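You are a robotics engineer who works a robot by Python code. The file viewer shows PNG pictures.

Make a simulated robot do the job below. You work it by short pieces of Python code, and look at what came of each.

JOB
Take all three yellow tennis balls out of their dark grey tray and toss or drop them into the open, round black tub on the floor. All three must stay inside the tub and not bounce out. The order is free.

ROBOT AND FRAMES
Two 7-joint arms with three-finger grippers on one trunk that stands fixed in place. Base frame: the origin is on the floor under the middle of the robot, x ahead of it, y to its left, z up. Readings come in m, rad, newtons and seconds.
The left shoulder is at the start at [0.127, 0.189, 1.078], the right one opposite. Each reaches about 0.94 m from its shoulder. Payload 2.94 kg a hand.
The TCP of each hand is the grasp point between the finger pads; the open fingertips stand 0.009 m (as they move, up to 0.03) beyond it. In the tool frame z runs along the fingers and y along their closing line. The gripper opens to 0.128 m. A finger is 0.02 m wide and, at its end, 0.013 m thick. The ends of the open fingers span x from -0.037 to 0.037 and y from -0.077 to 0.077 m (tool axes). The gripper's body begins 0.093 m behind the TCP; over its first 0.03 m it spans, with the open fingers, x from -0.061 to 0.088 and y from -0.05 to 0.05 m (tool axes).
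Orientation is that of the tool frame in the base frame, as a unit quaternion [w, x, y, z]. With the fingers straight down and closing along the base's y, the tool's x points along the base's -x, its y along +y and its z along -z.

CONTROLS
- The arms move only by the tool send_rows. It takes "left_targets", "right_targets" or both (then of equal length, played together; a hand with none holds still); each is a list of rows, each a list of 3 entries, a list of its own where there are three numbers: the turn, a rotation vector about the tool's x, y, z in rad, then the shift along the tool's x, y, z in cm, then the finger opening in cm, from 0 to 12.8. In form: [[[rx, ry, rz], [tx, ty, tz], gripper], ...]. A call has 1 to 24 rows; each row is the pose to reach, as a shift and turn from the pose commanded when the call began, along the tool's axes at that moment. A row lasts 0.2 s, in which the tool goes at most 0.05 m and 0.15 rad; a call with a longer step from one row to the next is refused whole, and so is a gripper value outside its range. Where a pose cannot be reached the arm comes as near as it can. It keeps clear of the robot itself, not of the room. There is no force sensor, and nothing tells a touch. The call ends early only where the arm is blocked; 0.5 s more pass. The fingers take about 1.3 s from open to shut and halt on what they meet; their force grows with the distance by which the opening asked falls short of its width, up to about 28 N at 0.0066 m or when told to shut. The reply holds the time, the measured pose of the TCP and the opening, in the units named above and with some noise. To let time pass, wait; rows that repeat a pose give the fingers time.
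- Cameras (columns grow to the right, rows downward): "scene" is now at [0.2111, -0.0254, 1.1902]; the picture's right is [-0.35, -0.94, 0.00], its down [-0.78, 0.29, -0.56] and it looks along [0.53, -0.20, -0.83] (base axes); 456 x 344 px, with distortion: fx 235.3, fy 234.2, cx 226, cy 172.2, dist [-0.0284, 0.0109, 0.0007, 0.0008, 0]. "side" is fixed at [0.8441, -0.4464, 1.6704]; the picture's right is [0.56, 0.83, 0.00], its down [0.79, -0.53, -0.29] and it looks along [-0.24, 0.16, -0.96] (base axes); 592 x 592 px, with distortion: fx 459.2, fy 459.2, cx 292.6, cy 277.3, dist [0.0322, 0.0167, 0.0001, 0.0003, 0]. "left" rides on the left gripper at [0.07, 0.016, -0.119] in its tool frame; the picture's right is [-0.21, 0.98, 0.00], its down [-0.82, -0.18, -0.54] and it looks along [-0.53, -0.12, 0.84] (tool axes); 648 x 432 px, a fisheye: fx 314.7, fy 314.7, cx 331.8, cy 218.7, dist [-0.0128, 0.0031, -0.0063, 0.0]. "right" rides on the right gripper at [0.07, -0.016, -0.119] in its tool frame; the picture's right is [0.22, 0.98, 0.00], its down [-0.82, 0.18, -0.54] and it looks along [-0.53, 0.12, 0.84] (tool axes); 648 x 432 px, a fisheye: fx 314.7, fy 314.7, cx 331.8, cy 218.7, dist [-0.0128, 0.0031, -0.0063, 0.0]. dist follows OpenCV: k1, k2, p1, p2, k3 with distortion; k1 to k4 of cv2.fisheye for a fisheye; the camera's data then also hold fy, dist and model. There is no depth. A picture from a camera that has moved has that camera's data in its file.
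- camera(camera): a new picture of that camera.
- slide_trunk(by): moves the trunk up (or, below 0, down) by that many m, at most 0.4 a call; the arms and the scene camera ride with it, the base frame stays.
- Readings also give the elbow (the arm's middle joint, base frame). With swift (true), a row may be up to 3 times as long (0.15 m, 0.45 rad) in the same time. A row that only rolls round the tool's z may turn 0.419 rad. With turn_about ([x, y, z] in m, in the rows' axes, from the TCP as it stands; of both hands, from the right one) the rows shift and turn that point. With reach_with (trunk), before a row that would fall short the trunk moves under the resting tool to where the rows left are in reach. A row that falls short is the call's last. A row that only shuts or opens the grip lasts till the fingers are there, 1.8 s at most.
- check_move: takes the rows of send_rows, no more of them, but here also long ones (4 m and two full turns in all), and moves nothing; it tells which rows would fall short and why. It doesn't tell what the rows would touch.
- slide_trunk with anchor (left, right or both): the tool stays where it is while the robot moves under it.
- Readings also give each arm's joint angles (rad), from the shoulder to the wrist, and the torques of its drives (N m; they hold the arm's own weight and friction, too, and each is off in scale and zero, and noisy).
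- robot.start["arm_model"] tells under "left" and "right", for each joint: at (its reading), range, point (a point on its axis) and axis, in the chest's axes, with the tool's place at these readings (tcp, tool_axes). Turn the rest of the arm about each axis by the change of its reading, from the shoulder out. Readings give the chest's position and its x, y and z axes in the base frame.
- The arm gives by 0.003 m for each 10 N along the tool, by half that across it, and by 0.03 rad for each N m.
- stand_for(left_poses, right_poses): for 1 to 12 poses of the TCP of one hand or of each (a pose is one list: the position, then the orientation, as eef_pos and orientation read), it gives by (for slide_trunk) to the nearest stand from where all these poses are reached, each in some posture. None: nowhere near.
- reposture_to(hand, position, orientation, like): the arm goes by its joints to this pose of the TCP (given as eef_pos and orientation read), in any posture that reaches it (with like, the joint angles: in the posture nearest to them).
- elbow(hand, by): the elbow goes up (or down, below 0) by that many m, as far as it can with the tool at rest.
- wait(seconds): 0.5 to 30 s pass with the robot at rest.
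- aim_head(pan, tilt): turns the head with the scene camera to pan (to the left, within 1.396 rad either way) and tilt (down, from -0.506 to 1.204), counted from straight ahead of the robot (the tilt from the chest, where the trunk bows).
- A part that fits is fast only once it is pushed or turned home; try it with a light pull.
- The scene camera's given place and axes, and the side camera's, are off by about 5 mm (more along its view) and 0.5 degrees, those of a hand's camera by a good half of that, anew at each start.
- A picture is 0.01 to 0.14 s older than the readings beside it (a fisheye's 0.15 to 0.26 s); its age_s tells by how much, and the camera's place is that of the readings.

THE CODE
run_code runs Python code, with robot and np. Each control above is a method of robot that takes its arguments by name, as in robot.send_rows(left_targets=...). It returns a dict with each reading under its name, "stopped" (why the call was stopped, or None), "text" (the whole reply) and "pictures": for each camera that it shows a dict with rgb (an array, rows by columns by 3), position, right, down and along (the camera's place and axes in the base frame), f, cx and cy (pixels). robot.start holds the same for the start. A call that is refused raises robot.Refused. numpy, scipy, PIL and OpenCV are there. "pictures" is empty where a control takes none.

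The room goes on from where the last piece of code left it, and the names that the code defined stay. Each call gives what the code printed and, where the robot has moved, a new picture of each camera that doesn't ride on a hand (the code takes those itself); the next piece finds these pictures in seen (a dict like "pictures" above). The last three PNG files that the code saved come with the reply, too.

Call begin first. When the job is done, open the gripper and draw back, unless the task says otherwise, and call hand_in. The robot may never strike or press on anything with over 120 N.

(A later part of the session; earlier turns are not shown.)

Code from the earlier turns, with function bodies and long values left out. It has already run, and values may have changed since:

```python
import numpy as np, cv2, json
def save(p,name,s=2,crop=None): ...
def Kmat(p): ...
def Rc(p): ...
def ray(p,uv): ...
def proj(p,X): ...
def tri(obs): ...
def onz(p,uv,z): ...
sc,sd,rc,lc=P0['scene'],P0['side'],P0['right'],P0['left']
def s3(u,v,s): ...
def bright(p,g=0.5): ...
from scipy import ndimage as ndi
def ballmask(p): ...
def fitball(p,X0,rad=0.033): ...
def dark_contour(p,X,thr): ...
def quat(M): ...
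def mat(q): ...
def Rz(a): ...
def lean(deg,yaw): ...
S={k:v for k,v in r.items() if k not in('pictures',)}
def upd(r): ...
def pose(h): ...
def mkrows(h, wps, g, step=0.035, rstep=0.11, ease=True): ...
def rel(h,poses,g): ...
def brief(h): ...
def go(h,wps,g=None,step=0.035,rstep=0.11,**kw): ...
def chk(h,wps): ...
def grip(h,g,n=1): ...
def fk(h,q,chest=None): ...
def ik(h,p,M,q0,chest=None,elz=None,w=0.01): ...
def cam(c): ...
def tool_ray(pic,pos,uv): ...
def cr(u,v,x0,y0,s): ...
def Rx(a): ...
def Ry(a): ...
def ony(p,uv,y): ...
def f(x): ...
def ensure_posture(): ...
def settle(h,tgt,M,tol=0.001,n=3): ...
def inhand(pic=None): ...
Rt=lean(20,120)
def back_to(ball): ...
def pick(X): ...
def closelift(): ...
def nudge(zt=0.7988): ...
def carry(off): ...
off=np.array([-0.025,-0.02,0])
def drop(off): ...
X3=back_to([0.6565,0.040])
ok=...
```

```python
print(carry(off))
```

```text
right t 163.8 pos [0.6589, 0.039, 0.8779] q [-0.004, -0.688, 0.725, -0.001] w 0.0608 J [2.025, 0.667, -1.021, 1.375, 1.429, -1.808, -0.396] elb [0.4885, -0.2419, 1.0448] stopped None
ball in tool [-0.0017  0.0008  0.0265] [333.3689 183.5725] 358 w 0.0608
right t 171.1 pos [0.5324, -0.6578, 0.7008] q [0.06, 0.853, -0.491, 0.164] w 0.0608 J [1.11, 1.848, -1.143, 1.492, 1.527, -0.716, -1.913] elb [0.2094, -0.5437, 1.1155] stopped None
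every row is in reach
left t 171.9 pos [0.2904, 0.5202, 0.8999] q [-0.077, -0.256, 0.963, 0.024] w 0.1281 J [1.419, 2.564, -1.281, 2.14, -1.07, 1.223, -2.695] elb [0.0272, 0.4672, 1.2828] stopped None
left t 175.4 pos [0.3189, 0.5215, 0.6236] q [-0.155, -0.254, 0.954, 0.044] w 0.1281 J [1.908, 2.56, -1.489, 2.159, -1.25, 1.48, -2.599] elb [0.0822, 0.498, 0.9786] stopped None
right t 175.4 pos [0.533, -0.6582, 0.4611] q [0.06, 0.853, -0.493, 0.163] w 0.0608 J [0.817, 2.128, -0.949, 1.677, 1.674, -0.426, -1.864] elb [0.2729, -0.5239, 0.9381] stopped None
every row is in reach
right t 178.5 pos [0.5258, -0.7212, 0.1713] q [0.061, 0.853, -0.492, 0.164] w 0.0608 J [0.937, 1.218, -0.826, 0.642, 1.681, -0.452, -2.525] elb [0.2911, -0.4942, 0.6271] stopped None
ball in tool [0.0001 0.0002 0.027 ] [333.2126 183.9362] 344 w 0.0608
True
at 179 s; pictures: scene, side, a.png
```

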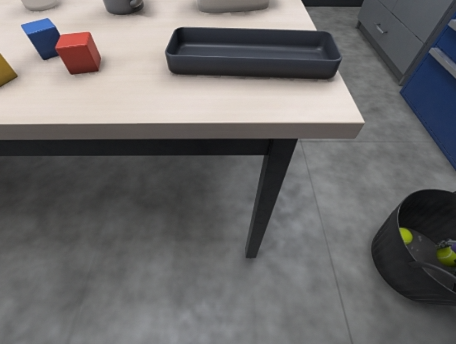

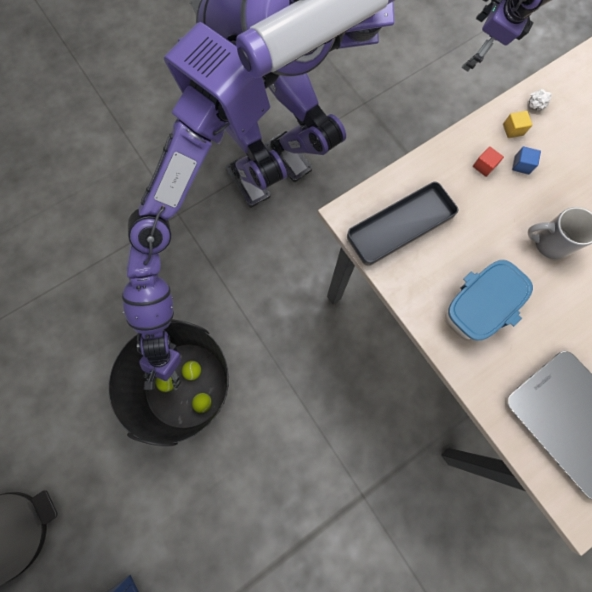

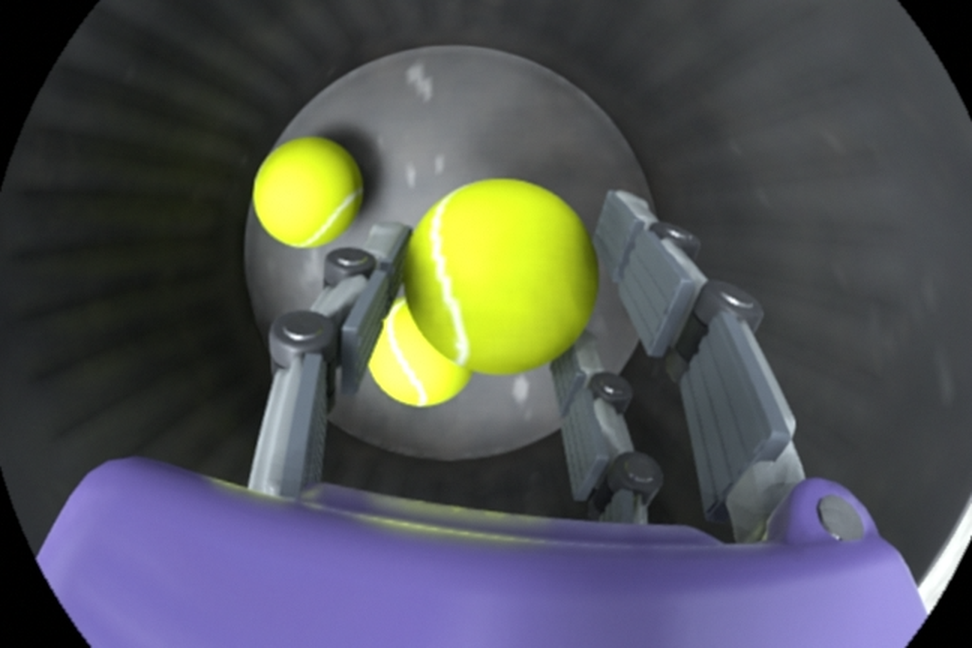

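```python
drop(off)
grip('right',12.8)
r=upd(robot.slide_trunk(by=0.24)); brief('left'); brief('right')
go('right',[([0.48,-0.50,0.85],lean(15,110))])
upd(robot.wait(seconds=3))
pe_=cam('right'); se=cam('side')
save(pe_,'b.png',1.5)
save(np.hstack([sd['rgb'],se['rgb'],cv2.addWeighted(sd['rgb'],0.5,se['rgb'],0.5,0)]),'c.png',1)
m,n=ndi.label(ndi.binary_closing(ballmask(se),iterations=2))
for i in range(1,n+1):
    if (m==i).sum()>100:
        v,u_=ndi.center_of_mass(m==i); X=onz(se,(u_,v),0.04); print((m==i).sum(),X,'from tub centre',np.hypot(X[0]-0.545,X[1]+0.70))
```

```text
right t 180.1 pos [0.5259, -0.7212, 0.1714] q [0.06, 0.852, -0.493, 0.163] w 0.0898 J [0.937, 1.22, -0.827, 0.644, 1.679, -0.454, -2.522] elb [0.2911, -0.4942, 0.6271] stopped None
right t 185.8 pos [0.5356, -0.6609, 0.4595] q [0.065, 0.852, -0.493, 0.161] w 0.0898 J [0.782, 2.119, -0.908, 1.662, 1.674, -0.442, -1.864] elb [0.2752, -0.5233, 0.9377] stopped None
right t 187.5 pos [0.5379, -0.6593, 0.4593] q [0.064, 0.853, -0.492, 0.161] w 0.1279 J [0.784, 2.117, -0.908, 1.658, 1.677, -0.443, -1.868] elb [0.2752, -0.5233, 0.9377] stopped None
left t 191.0 pos [0.3179, 0.5201, 0.8635] q [-0.155, -0.254, 0.954, 0.044] w 0.1281 J [1.206, 2.36, -1.124, 2.018, -1.075, 1.3, -2.609] elb [0.1067, 0.4954, 1.2608] stopped None
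right t 191.0 pos [0.5372, -0.6596, 0.6975] q [0.064, 0.853, -0.492, 0.164] w 0.1279 J [0.688, 1.789, -0.635, 1.456, 1.471, -0.798, -1.925] elb [0.2008, -0.5482, 1.0927] stopped None
right t 192.8 pos [0.4789, -0.5015, 0.8533] q [0.034, 0.812, -0.569, 0.127] w 0.1279 J [0.75, 2.356, -0.656, 2.044, 1.815, -0.775, -1.518] elb [0.1696, -0.4724, 1.2841] stopped None
703 [ 0.5219 -0.6888  0.04  ] from tub centre 0.0256310473391772
322 [ 0.63   -0.6781  0.04  ] from tub centre 0.08779150918936225
at 196 s; pictures: scene, side, a.png, b.png, c.png
```

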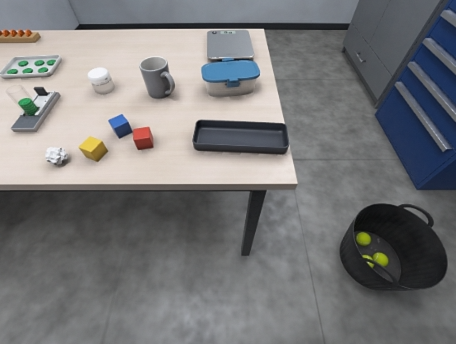

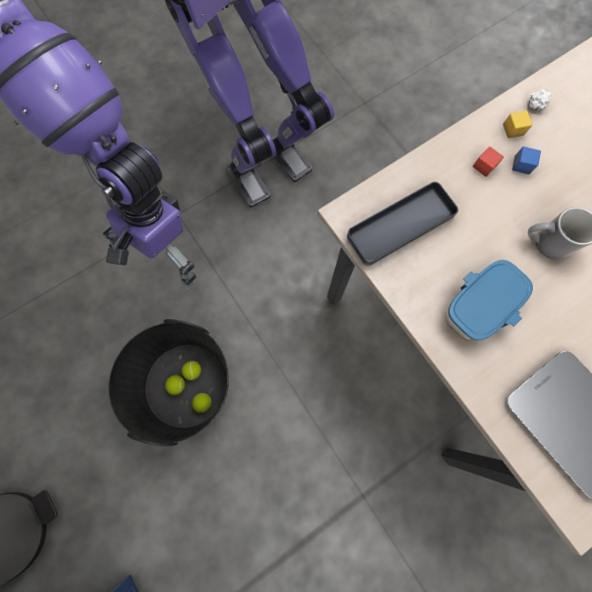

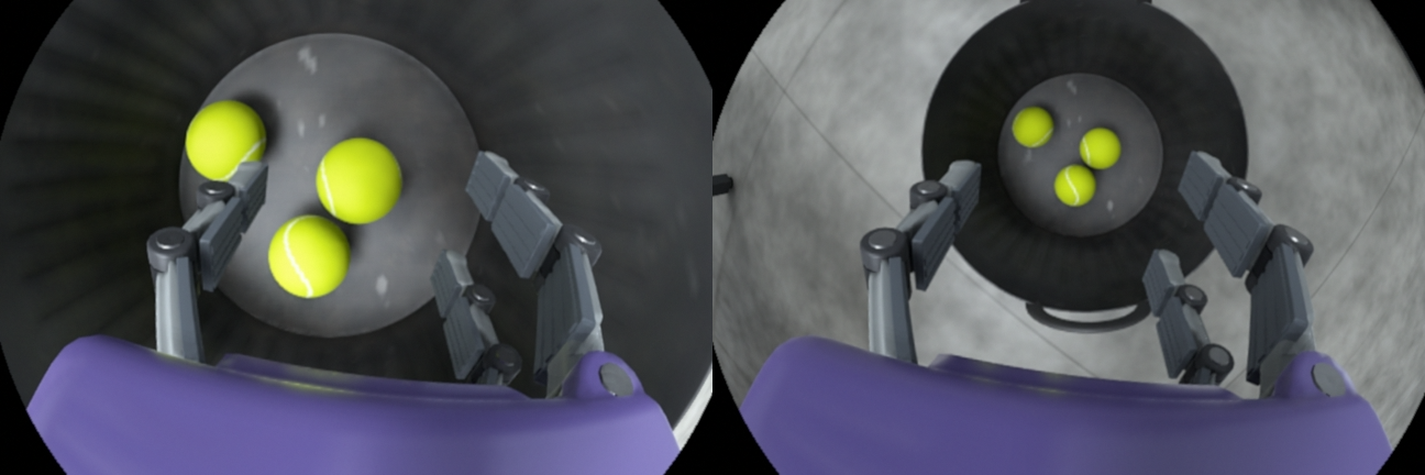

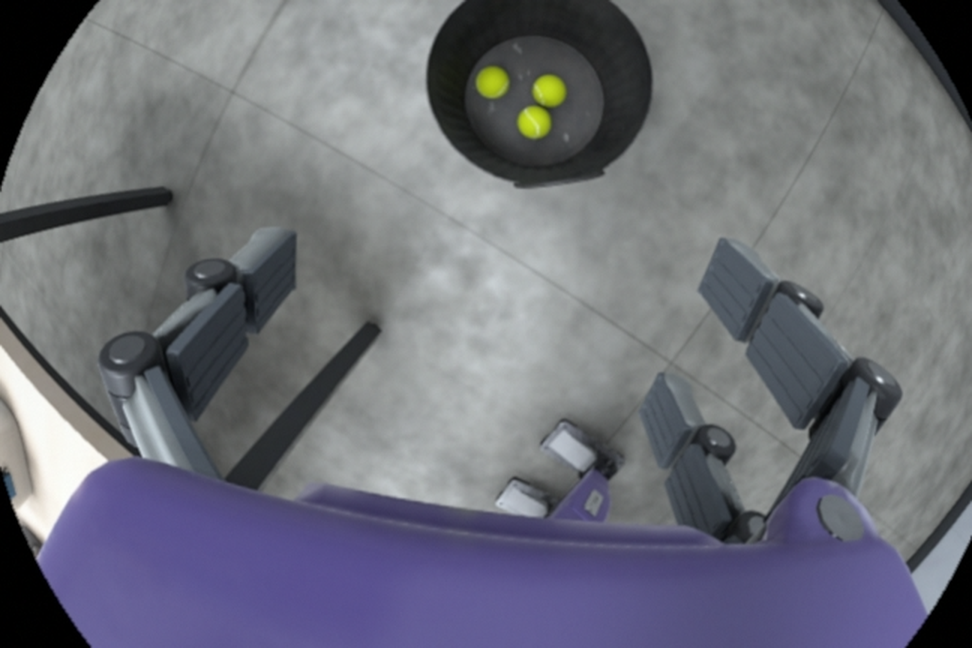

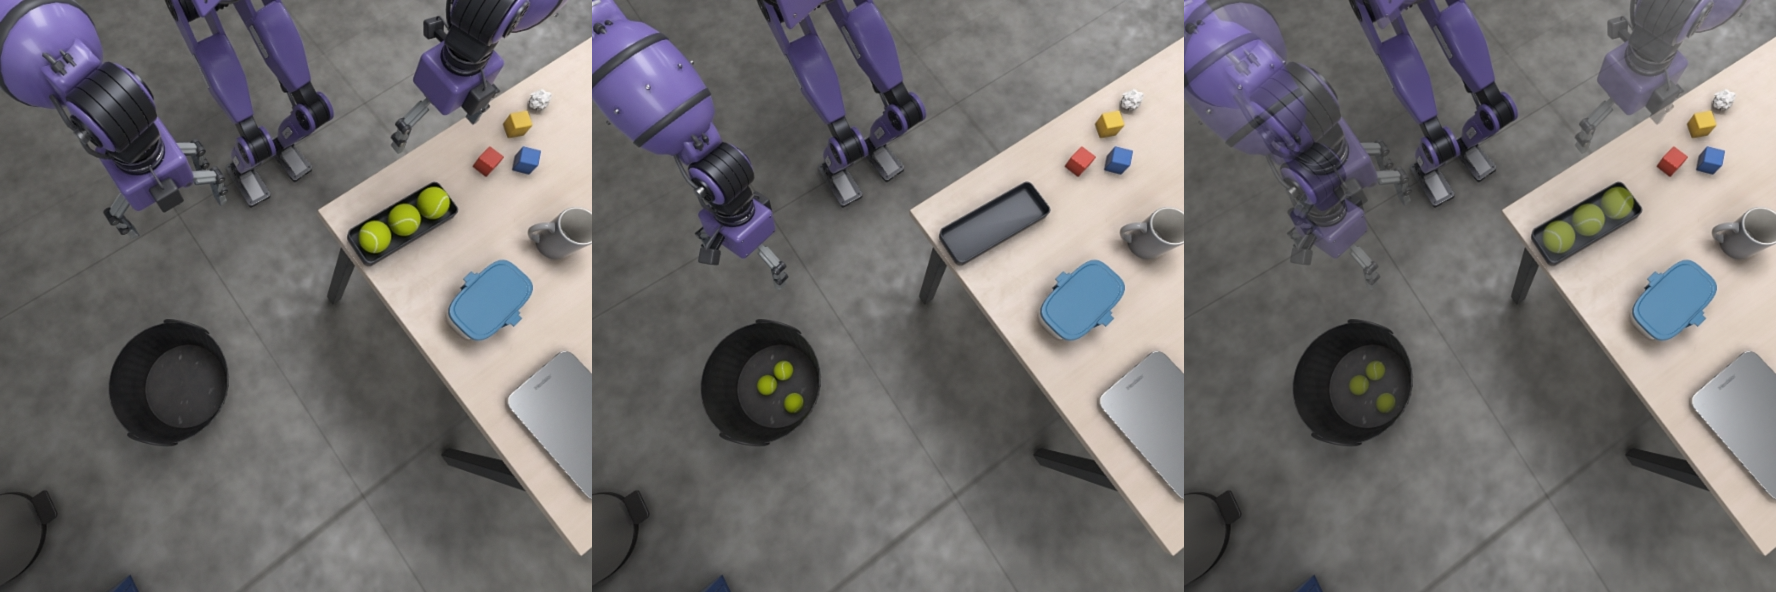

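Request:
hand_in()

```text
Handed in.
```

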